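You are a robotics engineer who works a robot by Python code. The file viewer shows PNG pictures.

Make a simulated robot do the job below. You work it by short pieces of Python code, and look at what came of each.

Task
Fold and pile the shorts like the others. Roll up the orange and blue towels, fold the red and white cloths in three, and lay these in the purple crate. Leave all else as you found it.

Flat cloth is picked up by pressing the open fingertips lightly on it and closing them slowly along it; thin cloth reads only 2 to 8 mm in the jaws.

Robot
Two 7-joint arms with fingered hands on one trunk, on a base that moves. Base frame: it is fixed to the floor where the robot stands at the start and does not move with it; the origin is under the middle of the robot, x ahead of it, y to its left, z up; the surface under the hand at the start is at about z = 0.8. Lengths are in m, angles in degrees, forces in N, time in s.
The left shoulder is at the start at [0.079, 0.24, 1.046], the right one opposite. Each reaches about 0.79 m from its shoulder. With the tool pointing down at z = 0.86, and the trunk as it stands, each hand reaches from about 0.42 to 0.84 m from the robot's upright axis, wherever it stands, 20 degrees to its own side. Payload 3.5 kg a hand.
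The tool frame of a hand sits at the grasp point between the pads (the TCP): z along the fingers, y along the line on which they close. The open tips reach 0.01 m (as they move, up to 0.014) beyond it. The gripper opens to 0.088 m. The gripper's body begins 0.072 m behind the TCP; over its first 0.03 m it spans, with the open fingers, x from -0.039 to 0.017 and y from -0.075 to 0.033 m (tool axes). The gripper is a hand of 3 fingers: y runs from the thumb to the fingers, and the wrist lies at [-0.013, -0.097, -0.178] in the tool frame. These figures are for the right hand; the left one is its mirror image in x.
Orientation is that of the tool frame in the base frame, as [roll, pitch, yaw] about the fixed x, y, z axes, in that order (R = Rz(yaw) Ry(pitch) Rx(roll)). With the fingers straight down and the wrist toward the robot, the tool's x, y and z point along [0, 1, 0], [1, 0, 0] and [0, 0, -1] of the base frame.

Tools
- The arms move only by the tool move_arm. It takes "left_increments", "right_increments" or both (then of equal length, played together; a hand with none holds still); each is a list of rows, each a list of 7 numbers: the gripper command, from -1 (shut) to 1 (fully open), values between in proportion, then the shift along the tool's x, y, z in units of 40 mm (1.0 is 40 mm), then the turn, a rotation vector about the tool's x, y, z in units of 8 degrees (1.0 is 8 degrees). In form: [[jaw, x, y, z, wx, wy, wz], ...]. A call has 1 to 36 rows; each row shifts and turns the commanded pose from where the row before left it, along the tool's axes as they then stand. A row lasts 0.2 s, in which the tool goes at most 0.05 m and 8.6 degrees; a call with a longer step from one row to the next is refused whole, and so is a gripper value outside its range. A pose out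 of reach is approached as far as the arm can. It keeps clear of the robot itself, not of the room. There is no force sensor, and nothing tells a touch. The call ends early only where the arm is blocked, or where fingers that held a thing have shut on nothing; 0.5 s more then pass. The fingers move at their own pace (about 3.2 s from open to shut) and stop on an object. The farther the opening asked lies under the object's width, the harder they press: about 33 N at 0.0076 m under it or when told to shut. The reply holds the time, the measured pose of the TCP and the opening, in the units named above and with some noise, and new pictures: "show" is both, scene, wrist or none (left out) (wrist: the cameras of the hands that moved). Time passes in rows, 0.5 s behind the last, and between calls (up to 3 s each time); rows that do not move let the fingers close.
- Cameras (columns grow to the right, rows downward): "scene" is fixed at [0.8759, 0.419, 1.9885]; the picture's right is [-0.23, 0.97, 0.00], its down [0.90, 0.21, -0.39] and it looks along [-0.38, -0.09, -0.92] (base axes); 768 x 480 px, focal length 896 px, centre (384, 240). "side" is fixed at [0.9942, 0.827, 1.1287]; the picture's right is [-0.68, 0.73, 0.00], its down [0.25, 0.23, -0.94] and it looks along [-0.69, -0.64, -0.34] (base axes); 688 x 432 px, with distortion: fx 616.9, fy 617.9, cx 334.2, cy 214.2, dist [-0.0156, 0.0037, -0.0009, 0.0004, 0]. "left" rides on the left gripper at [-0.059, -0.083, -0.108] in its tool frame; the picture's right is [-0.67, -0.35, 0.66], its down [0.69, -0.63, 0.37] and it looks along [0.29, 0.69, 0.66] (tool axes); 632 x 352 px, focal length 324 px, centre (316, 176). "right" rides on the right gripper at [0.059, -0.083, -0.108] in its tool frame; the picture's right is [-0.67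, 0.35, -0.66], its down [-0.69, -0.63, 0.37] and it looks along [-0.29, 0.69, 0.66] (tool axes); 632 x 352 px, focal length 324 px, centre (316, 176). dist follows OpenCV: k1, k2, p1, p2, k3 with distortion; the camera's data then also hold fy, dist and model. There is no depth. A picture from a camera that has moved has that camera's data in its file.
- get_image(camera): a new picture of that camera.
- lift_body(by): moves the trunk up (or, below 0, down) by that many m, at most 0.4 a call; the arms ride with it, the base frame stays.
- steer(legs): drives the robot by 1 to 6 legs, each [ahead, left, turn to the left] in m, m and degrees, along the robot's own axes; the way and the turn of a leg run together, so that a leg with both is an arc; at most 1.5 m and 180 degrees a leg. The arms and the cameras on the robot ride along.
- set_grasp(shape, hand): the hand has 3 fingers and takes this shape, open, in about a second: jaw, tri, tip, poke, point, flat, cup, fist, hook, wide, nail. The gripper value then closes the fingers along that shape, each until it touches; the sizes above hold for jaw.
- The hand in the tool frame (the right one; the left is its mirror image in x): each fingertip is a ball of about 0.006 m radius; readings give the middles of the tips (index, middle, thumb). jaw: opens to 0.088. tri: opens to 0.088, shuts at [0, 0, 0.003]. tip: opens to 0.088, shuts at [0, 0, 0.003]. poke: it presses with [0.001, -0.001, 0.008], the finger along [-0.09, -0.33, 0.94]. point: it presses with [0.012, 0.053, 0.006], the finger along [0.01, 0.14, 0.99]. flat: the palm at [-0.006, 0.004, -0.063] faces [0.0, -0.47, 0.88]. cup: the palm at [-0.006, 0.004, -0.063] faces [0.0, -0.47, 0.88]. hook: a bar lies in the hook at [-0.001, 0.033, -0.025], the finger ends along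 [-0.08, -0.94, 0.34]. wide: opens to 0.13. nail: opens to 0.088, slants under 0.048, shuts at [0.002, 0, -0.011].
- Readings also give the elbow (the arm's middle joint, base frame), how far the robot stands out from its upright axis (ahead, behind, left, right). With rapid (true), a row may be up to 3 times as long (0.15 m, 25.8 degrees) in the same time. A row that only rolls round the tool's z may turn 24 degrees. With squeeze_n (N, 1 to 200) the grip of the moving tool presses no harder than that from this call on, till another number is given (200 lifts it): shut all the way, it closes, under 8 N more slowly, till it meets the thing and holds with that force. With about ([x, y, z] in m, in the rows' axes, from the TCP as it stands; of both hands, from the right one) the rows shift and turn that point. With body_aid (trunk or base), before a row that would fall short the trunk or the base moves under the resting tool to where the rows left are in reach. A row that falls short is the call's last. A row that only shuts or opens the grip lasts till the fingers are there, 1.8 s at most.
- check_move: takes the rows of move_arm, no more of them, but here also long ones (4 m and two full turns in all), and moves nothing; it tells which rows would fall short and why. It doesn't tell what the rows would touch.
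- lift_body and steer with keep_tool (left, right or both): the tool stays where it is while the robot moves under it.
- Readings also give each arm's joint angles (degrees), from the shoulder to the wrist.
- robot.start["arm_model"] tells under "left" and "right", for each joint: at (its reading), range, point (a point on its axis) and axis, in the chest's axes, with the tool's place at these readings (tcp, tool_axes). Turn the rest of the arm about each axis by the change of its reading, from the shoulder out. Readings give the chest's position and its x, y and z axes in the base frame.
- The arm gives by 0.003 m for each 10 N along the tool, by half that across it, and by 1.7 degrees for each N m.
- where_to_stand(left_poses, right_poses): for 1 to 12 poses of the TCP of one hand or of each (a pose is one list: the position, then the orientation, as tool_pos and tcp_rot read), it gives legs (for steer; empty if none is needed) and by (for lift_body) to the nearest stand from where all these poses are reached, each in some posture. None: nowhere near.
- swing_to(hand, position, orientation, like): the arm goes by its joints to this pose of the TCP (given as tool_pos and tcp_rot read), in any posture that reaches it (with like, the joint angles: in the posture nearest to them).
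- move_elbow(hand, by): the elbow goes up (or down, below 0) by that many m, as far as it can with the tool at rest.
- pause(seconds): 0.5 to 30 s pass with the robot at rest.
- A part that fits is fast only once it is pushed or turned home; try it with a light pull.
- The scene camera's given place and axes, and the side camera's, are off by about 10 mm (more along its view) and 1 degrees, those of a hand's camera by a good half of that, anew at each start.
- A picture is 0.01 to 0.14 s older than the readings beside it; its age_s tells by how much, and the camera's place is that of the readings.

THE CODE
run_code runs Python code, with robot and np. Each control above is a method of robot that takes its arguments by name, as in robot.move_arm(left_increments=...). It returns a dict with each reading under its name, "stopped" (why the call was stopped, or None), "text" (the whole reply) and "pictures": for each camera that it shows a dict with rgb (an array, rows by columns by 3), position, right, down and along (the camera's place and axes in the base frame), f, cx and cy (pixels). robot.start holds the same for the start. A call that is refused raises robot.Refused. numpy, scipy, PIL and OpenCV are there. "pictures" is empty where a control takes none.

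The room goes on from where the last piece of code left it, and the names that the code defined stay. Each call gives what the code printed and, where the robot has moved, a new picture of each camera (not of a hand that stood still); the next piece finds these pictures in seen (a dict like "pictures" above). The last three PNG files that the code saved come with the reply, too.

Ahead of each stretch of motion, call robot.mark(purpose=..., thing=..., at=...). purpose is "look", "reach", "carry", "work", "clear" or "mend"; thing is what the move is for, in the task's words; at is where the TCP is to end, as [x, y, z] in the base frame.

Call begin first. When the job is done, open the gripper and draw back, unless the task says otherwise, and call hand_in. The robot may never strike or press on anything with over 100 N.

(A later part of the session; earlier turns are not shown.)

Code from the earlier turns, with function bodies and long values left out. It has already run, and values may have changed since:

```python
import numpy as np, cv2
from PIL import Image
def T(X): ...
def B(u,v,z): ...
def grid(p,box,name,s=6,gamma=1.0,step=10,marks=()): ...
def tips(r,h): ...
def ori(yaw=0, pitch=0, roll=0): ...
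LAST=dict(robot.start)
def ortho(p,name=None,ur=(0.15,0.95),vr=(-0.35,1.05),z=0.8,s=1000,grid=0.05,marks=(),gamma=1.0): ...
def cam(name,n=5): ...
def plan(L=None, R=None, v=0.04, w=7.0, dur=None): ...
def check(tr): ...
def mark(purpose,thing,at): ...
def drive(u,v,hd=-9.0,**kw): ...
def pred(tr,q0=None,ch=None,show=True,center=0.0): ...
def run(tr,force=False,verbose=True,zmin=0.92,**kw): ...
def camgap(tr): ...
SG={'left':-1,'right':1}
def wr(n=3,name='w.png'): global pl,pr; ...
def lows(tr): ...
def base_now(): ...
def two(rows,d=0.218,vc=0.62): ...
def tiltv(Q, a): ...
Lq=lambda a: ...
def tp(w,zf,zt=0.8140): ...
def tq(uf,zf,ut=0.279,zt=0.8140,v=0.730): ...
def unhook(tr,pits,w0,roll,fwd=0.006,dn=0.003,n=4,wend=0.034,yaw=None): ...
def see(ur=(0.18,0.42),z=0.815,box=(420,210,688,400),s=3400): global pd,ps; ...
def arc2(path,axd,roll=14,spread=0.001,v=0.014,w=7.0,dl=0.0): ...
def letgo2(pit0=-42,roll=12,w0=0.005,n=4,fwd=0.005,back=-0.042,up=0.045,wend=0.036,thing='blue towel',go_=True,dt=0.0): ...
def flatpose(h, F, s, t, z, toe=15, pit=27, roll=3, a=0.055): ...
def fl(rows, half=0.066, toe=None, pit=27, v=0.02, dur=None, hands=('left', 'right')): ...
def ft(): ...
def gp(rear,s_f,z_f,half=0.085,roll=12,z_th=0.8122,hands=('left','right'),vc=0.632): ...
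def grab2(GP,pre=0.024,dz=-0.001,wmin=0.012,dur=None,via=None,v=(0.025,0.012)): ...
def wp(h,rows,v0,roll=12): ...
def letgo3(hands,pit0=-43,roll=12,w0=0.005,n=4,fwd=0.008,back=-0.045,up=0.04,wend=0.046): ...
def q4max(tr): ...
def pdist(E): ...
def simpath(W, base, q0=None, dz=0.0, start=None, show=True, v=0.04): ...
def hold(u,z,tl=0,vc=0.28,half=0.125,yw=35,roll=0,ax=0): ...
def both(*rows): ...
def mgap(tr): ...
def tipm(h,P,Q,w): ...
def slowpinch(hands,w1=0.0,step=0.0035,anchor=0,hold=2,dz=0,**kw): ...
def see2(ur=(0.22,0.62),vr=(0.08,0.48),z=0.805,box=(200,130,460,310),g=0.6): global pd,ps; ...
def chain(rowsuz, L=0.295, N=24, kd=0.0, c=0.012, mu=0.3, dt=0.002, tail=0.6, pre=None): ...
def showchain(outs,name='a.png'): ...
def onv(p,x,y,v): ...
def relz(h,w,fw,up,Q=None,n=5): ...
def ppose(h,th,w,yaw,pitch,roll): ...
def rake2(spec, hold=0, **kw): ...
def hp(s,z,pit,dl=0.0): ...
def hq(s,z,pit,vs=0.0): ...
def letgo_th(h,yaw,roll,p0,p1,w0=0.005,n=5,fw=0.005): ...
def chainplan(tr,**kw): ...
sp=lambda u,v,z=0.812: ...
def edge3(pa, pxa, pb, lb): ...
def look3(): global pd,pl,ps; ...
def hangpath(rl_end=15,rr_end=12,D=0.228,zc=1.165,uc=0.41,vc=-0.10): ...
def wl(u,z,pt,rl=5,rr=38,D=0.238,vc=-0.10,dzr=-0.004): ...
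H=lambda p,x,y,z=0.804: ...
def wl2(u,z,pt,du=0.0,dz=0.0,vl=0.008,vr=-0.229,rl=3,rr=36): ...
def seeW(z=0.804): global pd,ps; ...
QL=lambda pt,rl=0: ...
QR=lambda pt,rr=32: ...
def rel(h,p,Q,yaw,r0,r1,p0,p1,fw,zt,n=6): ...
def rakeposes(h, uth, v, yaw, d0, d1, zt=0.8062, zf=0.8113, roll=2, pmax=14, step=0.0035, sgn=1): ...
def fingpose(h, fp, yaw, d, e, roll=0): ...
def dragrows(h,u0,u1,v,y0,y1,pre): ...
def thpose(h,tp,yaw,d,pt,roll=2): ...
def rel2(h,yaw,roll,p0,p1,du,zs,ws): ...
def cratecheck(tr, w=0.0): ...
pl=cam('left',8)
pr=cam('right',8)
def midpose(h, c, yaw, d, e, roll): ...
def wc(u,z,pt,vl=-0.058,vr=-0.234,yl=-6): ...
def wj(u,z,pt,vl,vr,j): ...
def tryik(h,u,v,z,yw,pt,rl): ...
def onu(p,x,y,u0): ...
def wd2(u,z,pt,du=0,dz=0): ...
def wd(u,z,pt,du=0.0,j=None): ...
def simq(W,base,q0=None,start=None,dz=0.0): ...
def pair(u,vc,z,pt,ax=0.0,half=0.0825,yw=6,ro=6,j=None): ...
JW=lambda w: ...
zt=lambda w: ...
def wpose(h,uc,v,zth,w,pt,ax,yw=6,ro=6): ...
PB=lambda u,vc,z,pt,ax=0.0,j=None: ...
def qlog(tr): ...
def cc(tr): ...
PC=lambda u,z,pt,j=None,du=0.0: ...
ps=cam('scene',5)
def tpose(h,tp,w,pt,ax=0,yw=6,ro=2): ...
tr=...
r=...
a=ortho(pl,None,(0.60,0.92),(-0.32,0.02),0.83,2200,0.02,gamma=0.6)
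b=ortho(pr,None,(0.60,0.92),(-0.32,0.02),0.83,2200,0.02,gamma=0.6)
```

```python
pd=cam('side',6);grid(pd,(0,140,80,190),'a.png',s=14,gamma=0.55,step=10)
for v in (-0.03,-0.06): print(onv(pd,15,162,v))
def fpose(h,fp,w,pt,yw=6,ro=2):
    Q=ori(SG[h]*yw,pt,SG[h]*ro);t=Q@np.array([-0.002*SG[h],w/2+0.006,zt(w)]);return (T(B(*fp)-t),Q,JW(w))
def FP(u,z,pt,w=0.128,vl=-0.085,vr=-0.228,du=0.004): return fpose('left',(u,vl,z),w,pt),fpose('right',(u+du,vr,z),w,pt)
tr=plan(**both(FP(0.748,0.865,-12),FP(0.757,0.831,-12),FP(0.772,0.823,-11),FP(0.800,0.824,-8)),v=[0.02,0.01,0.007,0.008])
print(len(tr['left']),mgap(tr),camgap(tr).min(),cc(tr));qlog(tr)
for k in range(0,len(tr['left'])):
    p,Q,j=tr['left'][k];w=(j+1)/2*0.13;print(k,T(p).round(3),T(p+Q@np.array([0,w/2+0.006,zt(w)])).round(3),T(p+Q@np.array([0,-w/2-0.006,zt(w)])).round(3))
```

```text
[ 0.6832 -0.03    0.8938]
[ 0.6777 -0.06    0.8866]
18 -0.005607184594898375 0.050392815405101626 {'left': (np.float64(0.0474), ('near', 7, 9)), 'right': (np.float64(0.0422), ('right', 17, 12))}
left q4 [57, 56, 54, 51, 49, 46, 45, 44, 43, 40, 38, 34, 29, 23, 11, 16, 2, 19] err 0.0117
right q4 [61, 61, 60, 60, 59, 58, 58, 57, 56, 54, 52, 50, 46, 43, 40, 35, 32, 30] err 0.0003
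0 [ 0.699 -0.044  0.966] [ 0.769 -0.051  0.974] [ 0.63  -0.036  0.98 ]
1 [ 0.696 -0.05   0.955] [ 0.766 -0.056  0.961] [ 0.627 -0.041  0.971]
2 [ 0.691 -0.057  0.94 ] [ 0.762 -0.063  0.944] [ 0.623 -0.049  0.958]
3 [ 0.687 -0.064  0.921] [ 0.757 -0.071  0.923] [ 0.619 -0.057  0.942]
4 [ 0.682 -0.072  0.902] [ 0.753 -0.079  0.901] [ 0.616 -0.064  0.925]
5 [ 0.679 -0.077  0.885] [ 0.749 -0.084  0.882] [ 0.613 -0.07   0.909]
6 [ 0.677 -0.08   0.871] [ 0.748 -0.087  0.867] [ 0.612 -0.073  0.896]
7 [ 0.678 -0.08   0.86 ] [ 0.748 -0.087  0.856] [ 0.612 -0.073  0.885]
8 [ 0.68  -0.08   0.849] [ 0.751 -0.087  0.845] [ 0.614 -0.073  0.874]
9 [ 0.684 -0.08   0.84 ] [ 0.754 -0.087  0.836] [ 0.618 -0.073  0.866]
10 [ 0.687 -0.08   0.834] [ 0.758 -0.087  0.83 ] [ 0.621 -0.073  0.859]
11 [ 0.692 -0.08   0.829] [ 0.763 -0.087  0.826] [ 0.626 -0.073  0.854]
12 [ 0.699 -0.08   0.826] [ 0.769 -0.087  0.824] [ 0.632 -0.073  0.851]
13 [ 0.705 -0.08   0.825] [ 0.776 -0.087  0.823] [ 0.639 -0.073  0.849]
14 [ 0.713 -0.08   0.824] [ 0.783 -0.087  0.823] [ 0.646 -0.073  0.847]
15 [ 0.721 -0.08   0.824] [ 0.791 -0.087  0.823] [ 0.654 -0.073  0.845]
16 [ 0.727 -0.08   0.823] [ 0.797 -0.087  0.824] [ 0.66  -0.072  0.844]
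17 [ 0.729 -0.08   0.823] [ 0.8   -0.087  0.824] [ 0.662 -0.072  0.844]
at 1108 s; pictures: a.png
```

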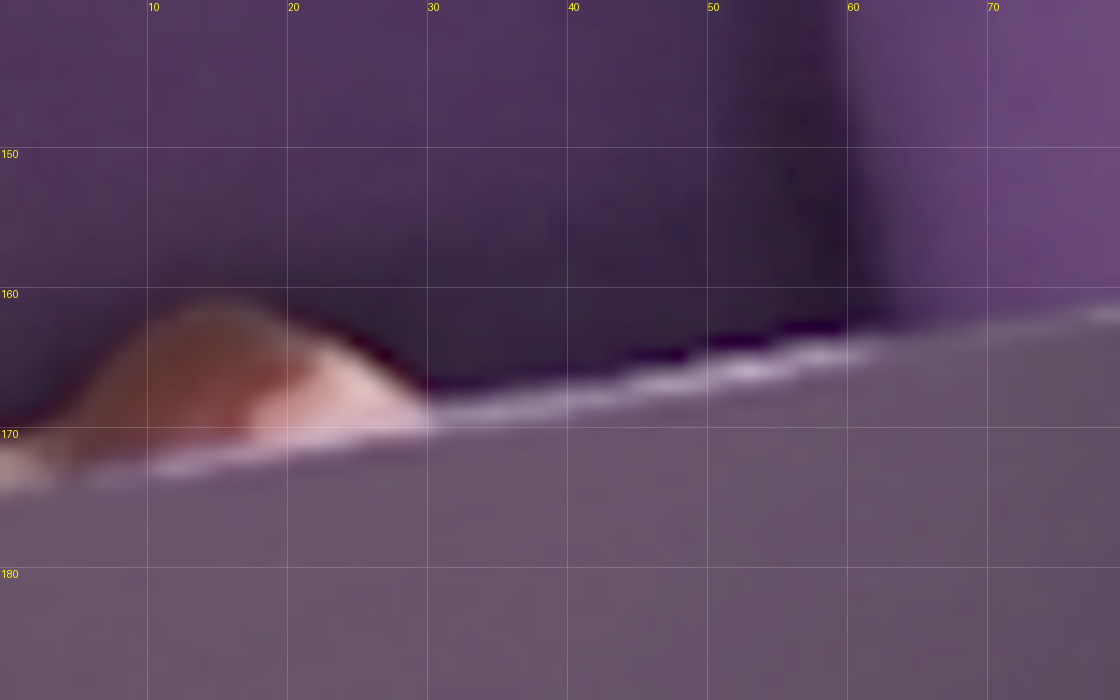

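```python
for yw,ro in ((6,6),(12,10),(18,12)):
    F=lambda u,z,pt:fpose('right',(u,-0.143,z),0.128,pt,yw,ro)
    Rw=[F(0.748,0.868,-14),F(0.755,0.832,-14),F(0.770,0.824,-13),F(0.803,0.826,-11)]
    Lw=[((0.68,0.03,0.975),ori(-6,0,-6),JW(0.112)),((0.672,0.045,0.975),None,None),((0.67,0.05,0.975),None,None),((0.67,0.05,0.975),None,None)]
    tr=plan(L=Lw,R=Rw,v=[0.022,0.01,0.007,0.008])
    print(yw,ro,len(tr['left']),mgap(tr),camgap(tr).min(),cc(tr));qlog({'right':tr['right']})
    for k in (len(tr['right'])-9,-1):
        p,Q,j=tr['right'][k];w=(j+1)/2*0.13;print(k,T(p).round(3),T(p+Q@np.array([0,w/2+0.006,zt(w)])).round(3),T(p+Q@np.array([0,-w/2-0.006,zt(w)])).round(3))
```

```text
6 6 20 0.04980503354173768 0.10580503354173768 {'left': (np.float64(0.0769), ('left', 5, 1)), 'right': (np.float64(0.0488), ('near', 8, 9))}
right q4 [61, 61, 60, 58, 56, 54, 52, 51, 51, 50, 48, 47, 44, 40, 36, 31, 23, 11, 18, 2] err 0.0109
11 [ 0.684 -0.147  0.838] [ 0.755 -0.141  0.832] [ 0.62  -0.155  0.866]
-1 [ 0.732 -0.147  0.829] [ 0.803 -0.141  0.826] [ 0.666 -0.155  0.853]
12 10 19 0.05917285180310784 0.11517285180310784 {'left': (np.float64(0.077), ('left', 4, 1)), 'right': (np.float64(0.0512), ('near', 7, 2))}
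right q4 [61, 60, 58, 56, 54, 52, 50, 50, 49, 47, 45, 43, 39, 34, 28, 15, 5, 22, 5] err 0.0138
10 [ 0.684 -0.154  0.84 ] [ 0.754 -0.141  0.834] [ 0.621 -0.169  0.868]
-1 [ 0.733 -0.154  0.829] [ 0.803 -0.141  0.826] [ 0.668 -0.17   0.853]
18 12 19 0.06249749726443138 0.11849749726443135 {'left': (np.float64(0.0769), ('left', 4, 1)), 'right': (np.float64(0.0546), ('near', 7, 2))}
right q4 [61, 59, 57, 54, 51, 48, 46, 45, 44, 43, 40, 37, 32, 27, 11, 3, 20, 3, 20] err 0.0218
10 [ 0.686 -0.161  0.84 ] [ 0.754 -0.141  0.833] [ 0.625 -0.183  0.867]
-1 [ 0.734 -0.161  0.829] [ 0.802 -0.141  0.826] [ 0.672 -0.184  0.853]
at 1108 s; pictures: none, as the robot has not moved
```

```python
F=lambda u,z,pt:fpose('right',(u,-0.142,z),0.128,pt,0,6)
Rw=[F(0.748,0.868,-13),F(0.755,0.832,-13),F(0.772,0.825,-10.5),F(0.800,0.828,-6)]
Lw=[((0.68,0.035,0.975),ori(-6,0,-6),JW(0.112)),((0.672,0.05,0.975),None,None),((0.67,0.052,0.975),None,None),((0.67,0.052,0.975),None,None)]
tr=plan(L=Lw,R=Rw,v=[0.022,0.01,0.007,0.008])
tr=chainplan(tr,L=[((0.67,0.052,0.975),None,None)]*3,R=[F(0.788,0.838,-8),F(0.765,0.885,-8),((0.665,-0.16,0.97),ori(6,-2,6),JW(0.112))],v=[0.008,0.016,0.022])
print(len(tr['left']),mgap(tr),camgap(tr).min(),cc(tr));qlog({'right':tr['right']});c=check(tr);print(c)
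if 'fall short' not in c and mgap(tr)>0.02:
    mark('work','blue towel',(0.73,-0.142,0.83))
    r=run(tr,force=True,zmin=0.9)
    wr()
    a=ortho(pl,None,(0.60,0.92),(-0.32,0.02),0.83,2200,0.02,gamma=0.6);b=ortho(pr,None,(0.60,0.92),(-0.32,0.02),0.83,2200,0.02,gamma=0.6)
    Image.fromarray(np.concatenate([np.array(a),np.array(b)],1)).save('a.png')
```

```text
32 0.04421071094485607 0.10021071094485606 {'left': (np.float64(0.0766), ('left', 5, 1)), 'right': (np.float64(0.0478), ('near', 8, 9))}
right q4 [61, 61, 61, 60, 58, 57, 55, 54, 54, 53, 52, 50, 48, 46, 44, 42, 39, 36, 33, 32, 32, 35, 38, 43, 48, 52, 56, 60, 65, 69, 71, 72] err 0.0003
every row is in reach
t 1115.4 base [-0.0134 -0.0469] -11.2 chest [ 0.037  -0.048   1.0602]
  left [0.6693 0.0527 0.9749] err mm [-0.7  0.7 -0.1] 0.4 deg w 0.1117 tipz [0.9737 0.9721 0.975 ] q [81, 35, -24, 82, 80, -115, 75] el [0.39 0.25 1.  ]
  right [ 0.6651 -0.159   0.9698] err mm [ 0.1  1.  -0.2] 0.1 deg w 0.112 tipz [0.9667 0.9653 0.9724] q [96, 42, -53, 74, 92, -92, 71] el [ 0.37 -0.38  1.07]
at 1115 s; pictures: scene, right, left, side, w.png, a.png
```

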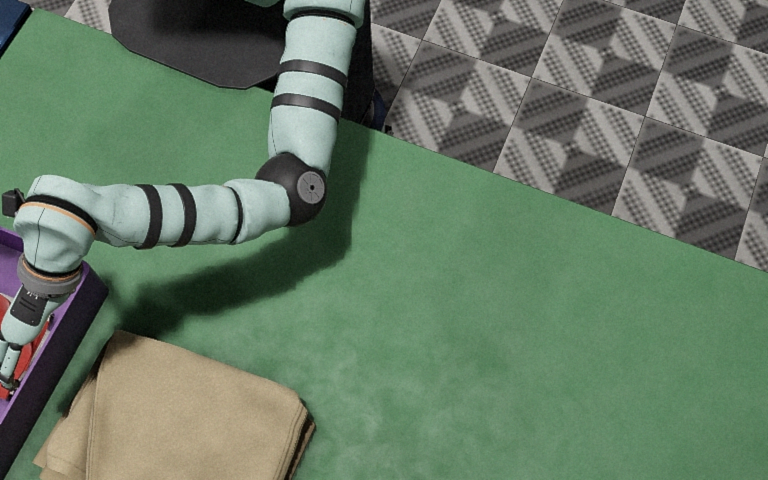

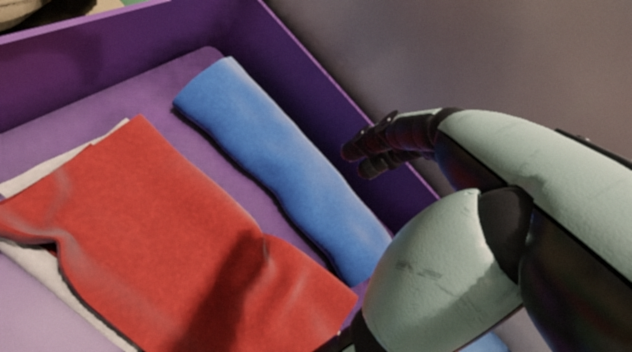

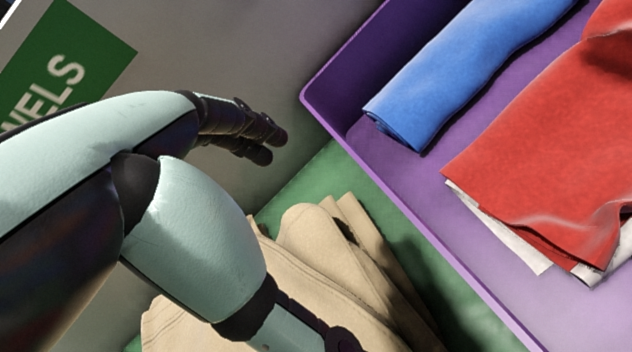

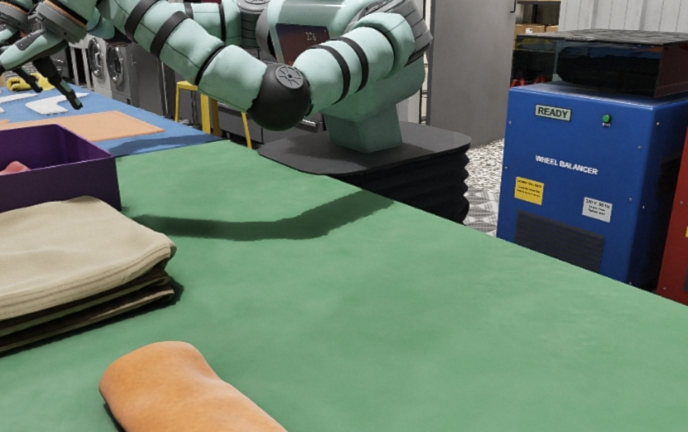

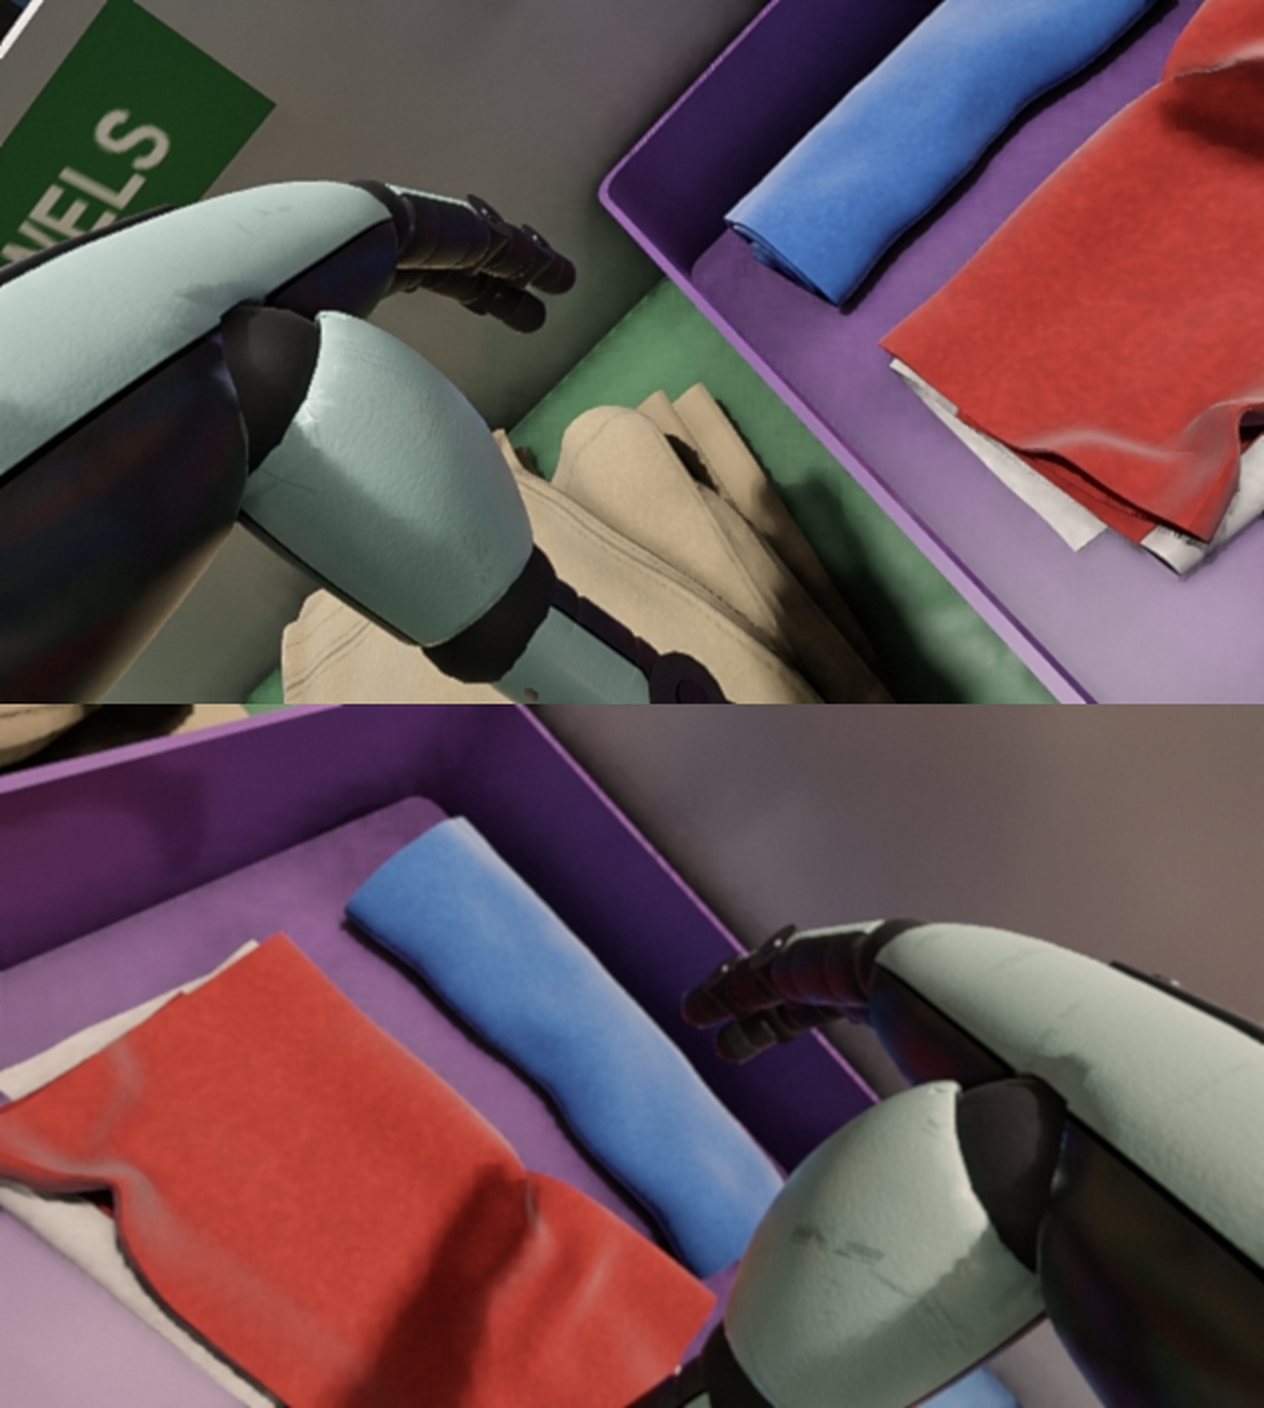

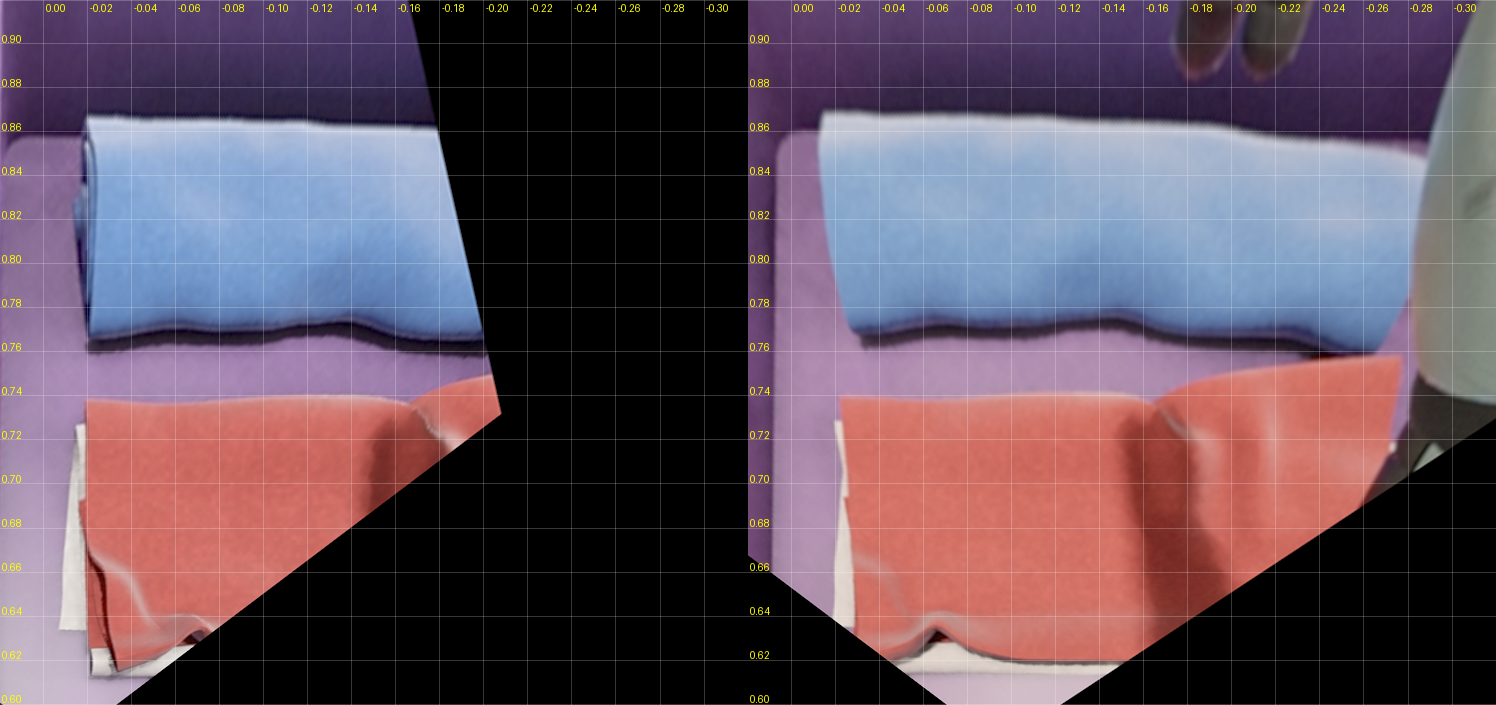

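```python
grid(pl,(340,70,460,180),'a.png',s=9,gamma=0.5,step=20)
for base in [(-0.035,0.56,-9),(-0.035,0.60,-9),(-0.045,0.60,-8.4),(-0.03,0.53,-8)]:
    print(base)
    tr,q=simq(both(pair(0.707,0.632,0.88,3,0),pair(0.707,0.632,0.808,2,0),pair(0.707,0.632,0.819,9,0),pair(0.69,0.62,0.92,16,0),pair(0.645,base[1]-0.075,1.0,22,0,0.083,6,2)),base)
```

```text
(-0.035, 0.56, -9)
   left q [81, 22, -30, 89, 48, -103, 77] q4 59..90 step 9 marg 45 el [0.36 0.81 0.97] minz 0.92 err 0.0002
   right q [88, 59, -54, 99, 66, -76, 79] q4 40..99 step 11 marg 38 el [0.32 0.15 1.06] minz 1.00 err 0.0003
   hgap 0.021 cam 0.077
   panel dist 0.121
(-0.035, 0.6, -9)
   left q [81, 22, -30, 89, 49, -103, 77] q4 58..89 step 10 marg 45 el [0.37 0.85 0.97] minz 0.92 err 0.0002
   right q [87, 58, -52, 99, 66, -78, 78] q4 49..99 step 10 marg 45 el [0.32 0.19 1.06] minz 0.99 err 0.0003
   hgap 0.021 cam 0.077
   panel dist 0.104
(-0.045, 0.6, -8.4)
   left q [83, 21, -30, 85, 48, -100, 75] q4 51..85 step 11 marg 44 el [0.35 0.84 0.98] minz 0.93 err 0.0002
   right q [87, 59, -52, 97, 66, -76, 77] q4 43..97 step 12 marg 41 el [0.31 0.19 1.06] minz 0.99 err 0.0002
   hgap 0.021 cam 0.077
   panel dist 0.102
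(-0.03, 0.53, -8)
   left q [81, 21, -30, 89, 48, -104, 77] q4 61..91 step 9 marg 44 el [0.37 0.78 0.97] minz 0.92 err 0.0002
   right q [88, 62, -54, 101, 66, -77, 81] q4 40..101 step 9 marg 38 el [0.32 0.11 1.07] minz 1.00 err 0.0002
   hgap 0.021 cam 0.077
   panel dist 0.134
at 1115 s; pictures: a.png
```

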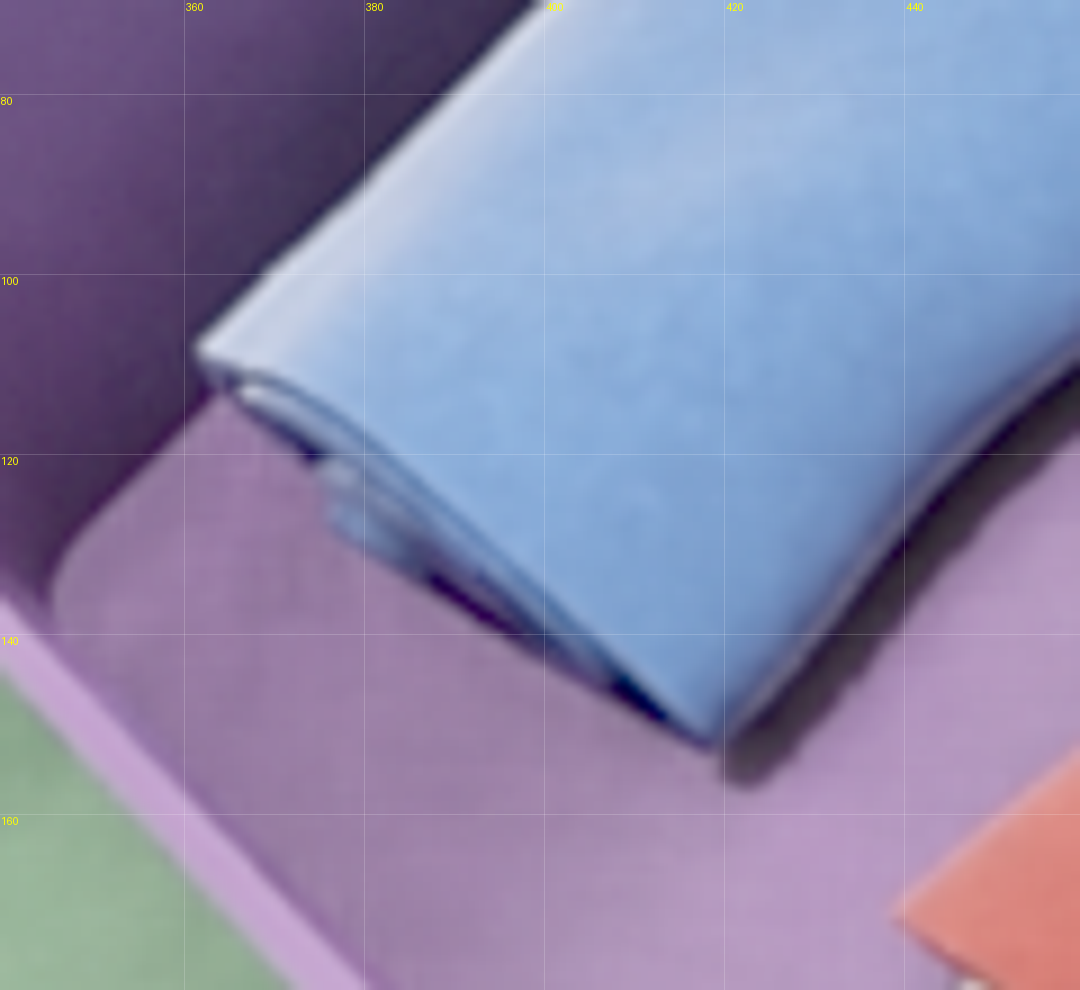

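```python
mark('reach','orange towel',(0.707,0.632,0.815))
r=drive(-0.04,0.545,-9.3)
if not r['stopped']:
    tr=plan(**both(pair(0.695,0.615,0.93,2,0,j=JW(0.112)),pair(0.705,0.632,0.88,2,0,j=JW(0.112))),v=0.024)
    print(len(tr['left']),mgap(tr),camgap(tr).min());pred(tr);qlog(tr)
    r=run(tr,force=True,zmin=0.9)
    wr();pd=cam('side',5);grid(pd,(0,150,400,432),'b.png',s=3.2,gamma=0.7,step=20)
    a=ortho(pl,None,(0.62,0.82),(0.46,0.80),0.822,2200,0.02,gamma=0.7);b=ortho(pr,None,(0.62,0.82),(0.46,0.80),0.822,2200,0.02,gamma=0.7)
    Image.fromarray(np.concatenate([np.array(a),np.array(b)],1)).save('a.png')
    for h in ('left','right'): print([np.round(T(x),4).tolist() for x in tips(LAST,h)])
```

```text
t 1119.3 base [-0.0363  0.5572] -10.1 chest [0.0158 0.5592 1.0602]
  left [0.6458 0.6743 0.9754] err mm [0. 0. 0.] 0.0 deg w 0.1117 tipz [0.9742 0.9726 0.9755] q [81, 35, -24, 81, 80, -115, 75] el [0.36 0.87 1.  ]
  right [0.6456 0.4628 0.9703] err mm [0. 0. 0.] 0.0 deg w 0.112 tipz [0.9672 0.9658 0.9729] q [96, 42, -53, 74, 92, -92, 71] el [0.35 0.23 1.07]
8 0.027946370002099787 0.08394637000209978
 pred left q [75, 33, -24, 65, 65, -88, 50] el end [0.36 0.87 0.96] min z 0.96 v 0.86..0.87 err 0.0002
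 pred right q [97, 19, -58, 43, 74, -71, 60] el end [0.37 0.34 1.04] min z 1.04 v 0.24..0.34 err 0.0003
left q4 [79, 77, 74, 70, 68, 66, 65, 64] err 0.0002
right q4 [71, 68, 63, 57, 52, 48, 44, 42] err 0.0003
t 1121.3 base [-0.0363  0.5571] -10.1 chest [0.016  0.5592 1.0603]
  left [0.7052 0.7152 0.8797] err mm [ 0.2  0.7 -0.3] 0.1 deg w 0.1117 tipz [0.8807 0.879  0.8776] q [75, 33, -24, 66, 66, -89, 50] el [0.35 0.87 0.96]
  right [0.7058 0.5499 0.8803] err mm [0.8 0.4 0.3] 0.1 deg w 0.112 tipz [0.8814 0.8801 0.8786] q [97, 20, -57, 45, 73, -72, 61] el [0.37 0.34 1.04]
[[0.7666, 0.7036, 0.8867], [0.7669, 0.718, 0.885], [0.6432, 0.723, 0.8836]]
[[0.7657, 0.5605, 0.8874], [0.7685, 0.546, 0.8861], [0.644, 0.5429, 0.8846]]
at 1121 s; pictures: scene, right, left, side, w.png, b.png, a.png
```

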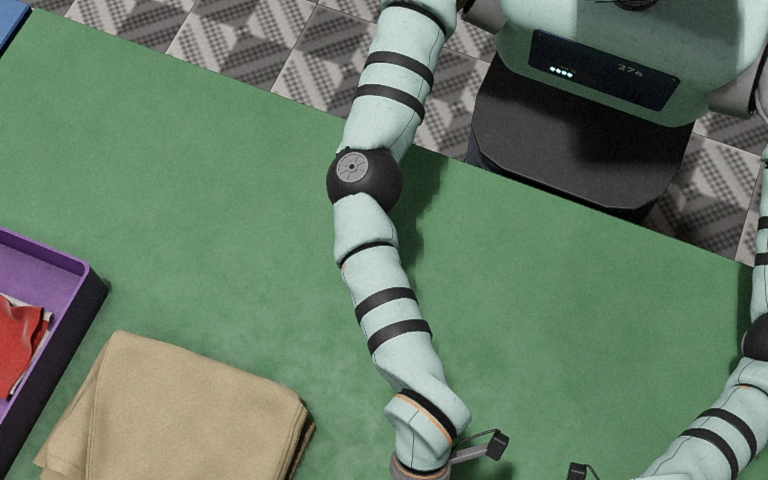

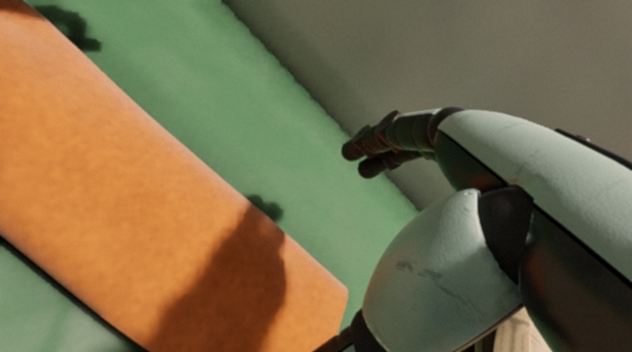

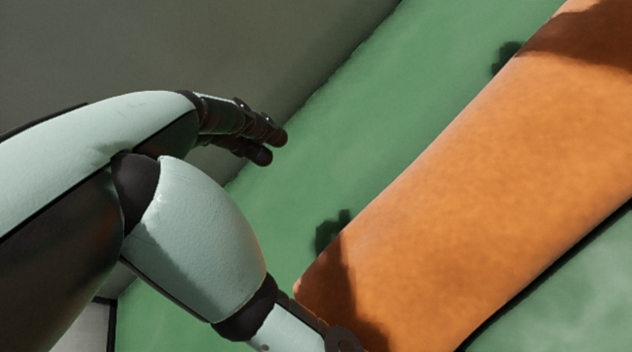

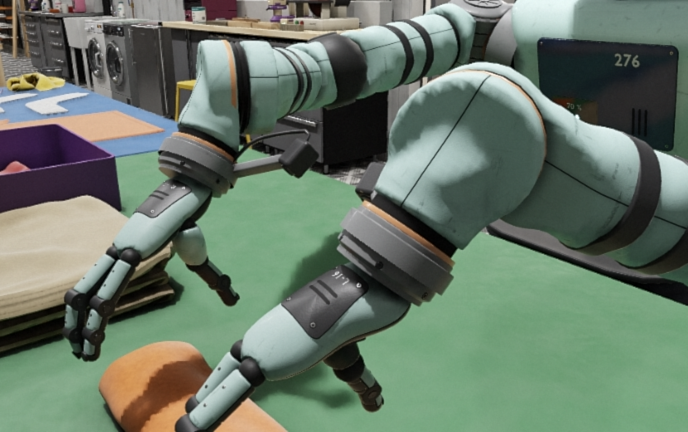

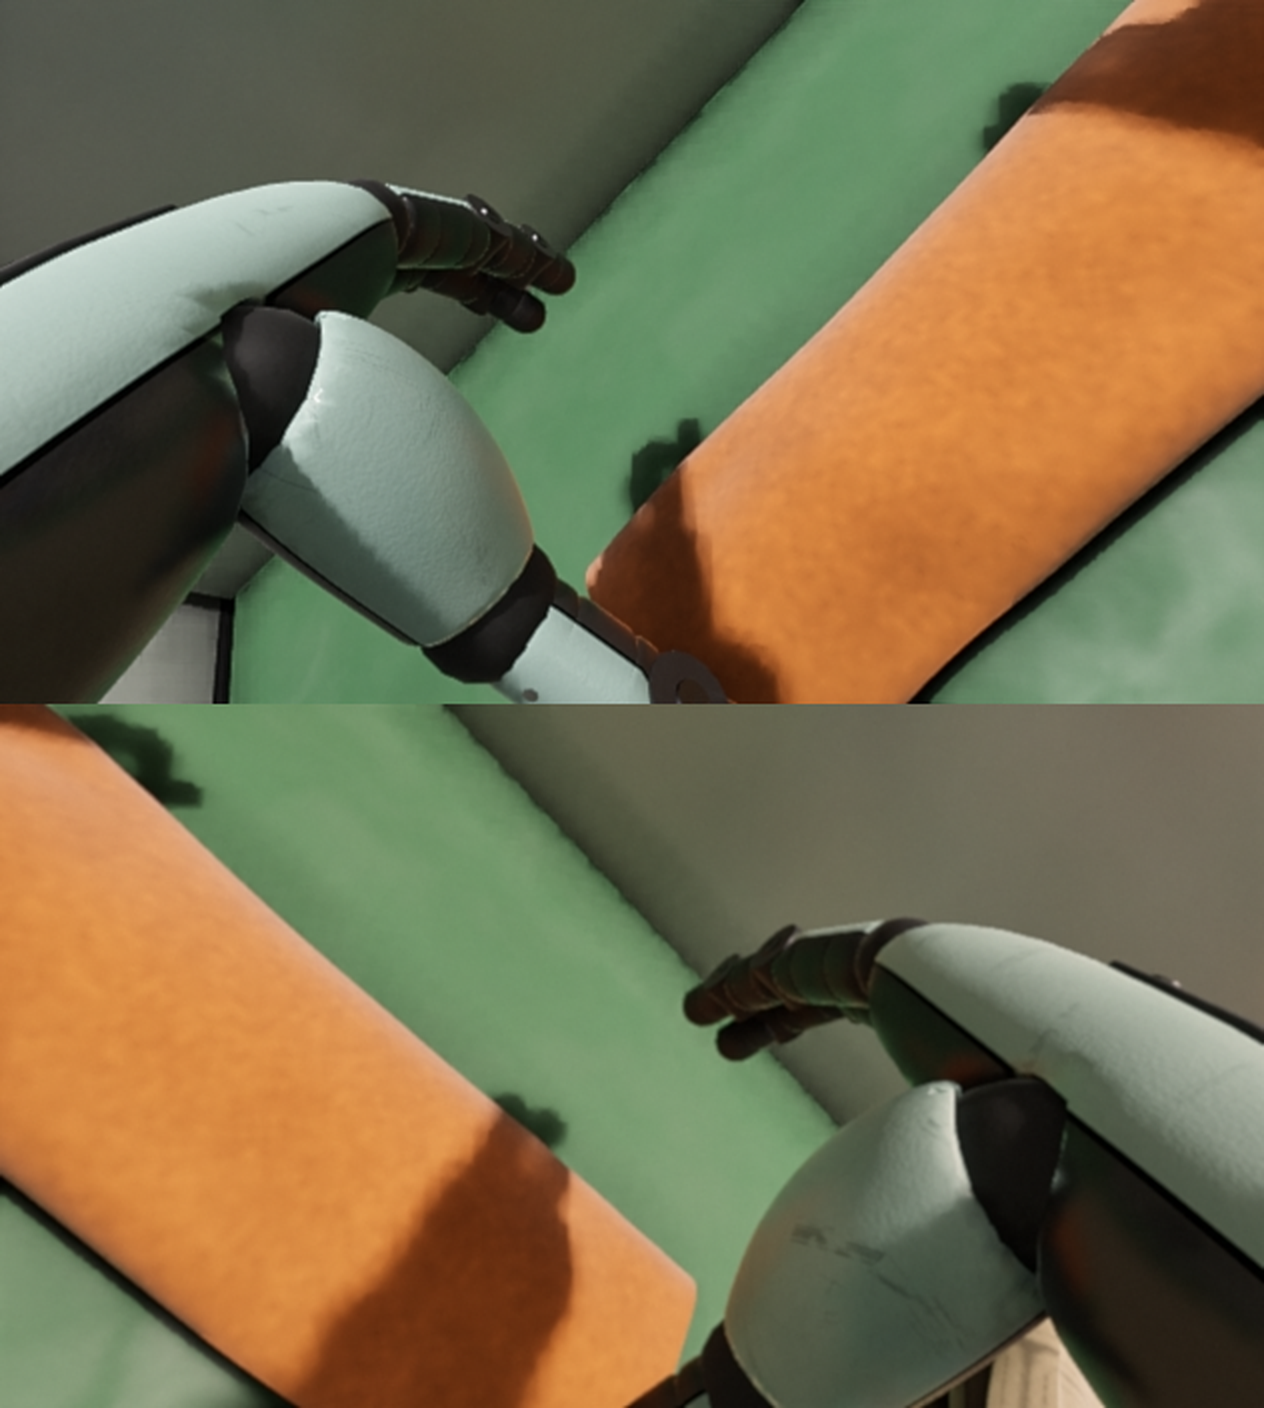

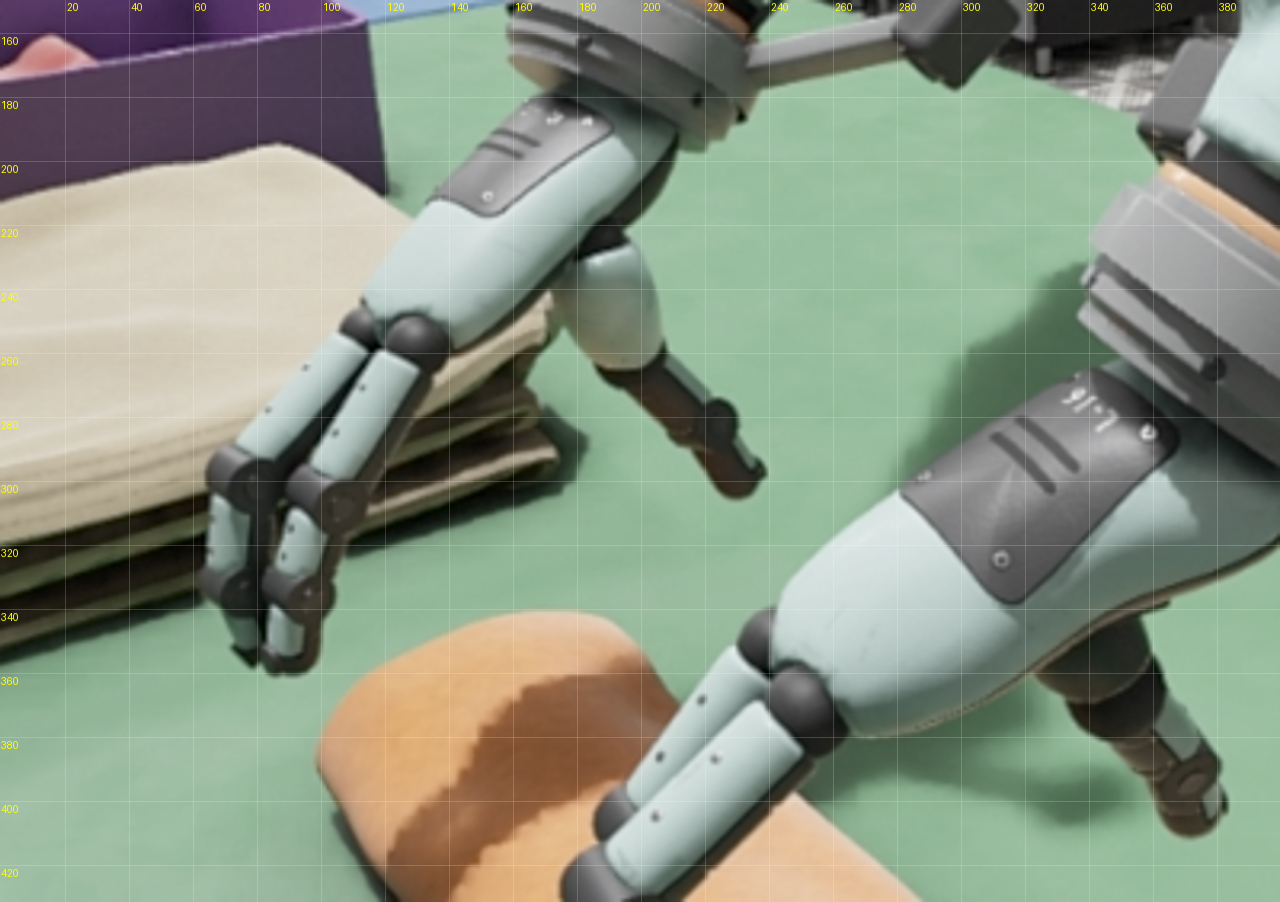

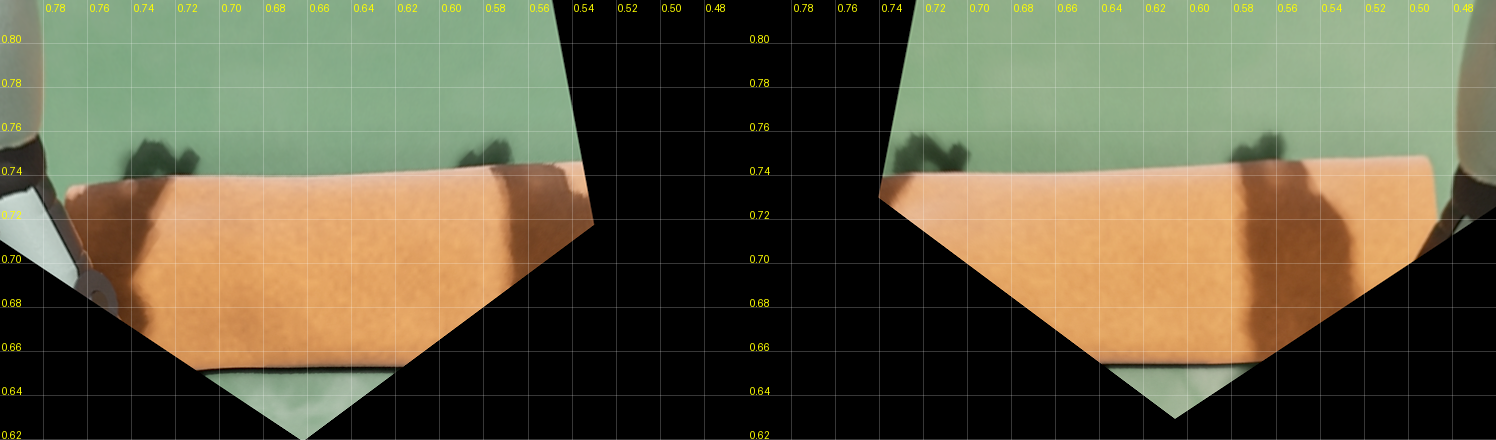

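```python
C={'left':(0.696,0.7125),'right':(0.7015,0.5475)};AXb=1.8
g={h:wpose(h,*C[h],0.811,0.112,1.5,AXb) for h in C}
tr=plan(L=[(T(g['left'][0]),g['left'][1],JW(0.112))],R=[(T(g['right'][0]),g['right'][1],JW(0.112))],v=0.015)
ws=np.linspace(0.112,0.036,14)[1:]
for h in C:
    tr[h]=list(tr[h])+[wpose(h,*C[h],0.8115,w,1.5+6.5*((0.112-w)/0.076)**2,AXb)[:2]+(JW(max(w-0.004,0.038)),) for w in ws]
    tr[h]+=[tr[h][-1]]*3
print(len(tr['left']),mgap(tr),camgap(tr).min());pred(tr);qlog(tr)
r=run(tr,force=True,zmin=0.89,squeeze_n=10)
for h in ('left','right'): print(h,r[h+'_width'],r[h+'_fingertips'])
wr();pd=cam('side',5);grid(pd,(0,250,400,432),'a.png',s=3.2,gamma=0.7,step=20)
```

```text
24 0.027791454511611077 0.08379145451161107
 pred left q [65, 33, -26, 73, 53, -76, 52] el end [0.33 0.88 0.91] min z 0.91 v 0.87..0.88 err 0.0002
 pred right q [89, 21, -61, 52, 61, -60, 64] el end [0.36 0.32 0.99] min z 0.99 v 0.32..0.35 err 0.0002
left q4 [64, 65, 65, 65, 65, 65, 65, 65, 65, 65, 66, 66, 67, 67, 68, 68, 69, 70, 71, 71, 72, 72, 72, 72] err 0.0002
right q4 [43, 42, 42, 42, 41, 40, 39, 39, 39, 40, 40, 41, 42, 43, 44, 45, 46, 47, 49, 50, 51, 51, 51, 51] err 0.0002
t 1127.3 base [-0.0363  0.5572] -10.1 chest [0.0158 0.5592 1.0599]
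  left [0.6957 0.7133 0.8184] err mm [0.1 0.4 0. ] 0.3 deg w 0.0266 tipz [0.813  0.8108 0.8064] q [65, 33, -25, 74, 54, -77, 53] el [0.33 0.88 0.92]
  right [0.7015 0.5461 0.8182] err mm [ 0.5 -0.9 -0.2] 0.3 deg w 0.0294 tipz [0.8121 0.8105 0.8068] q [89, 22, -62, 53, 62, -60, 65] el [0.36 0.31 1.  ]
left 0.0266 [[-0.0051, 0.0166, 0.0023], [0.0093, 0.0164, 0.0029], [0.0001, -0.0242, 0.0027]]
right 0.0294 [[0.0053, 0.0178, 0.0031], [-0.0087, 0.0187, 0.0033], [0.001, -0.0222, 0.0025]]
at 1127 s; pictures: scene, right, left, side, w.png, a.png
```

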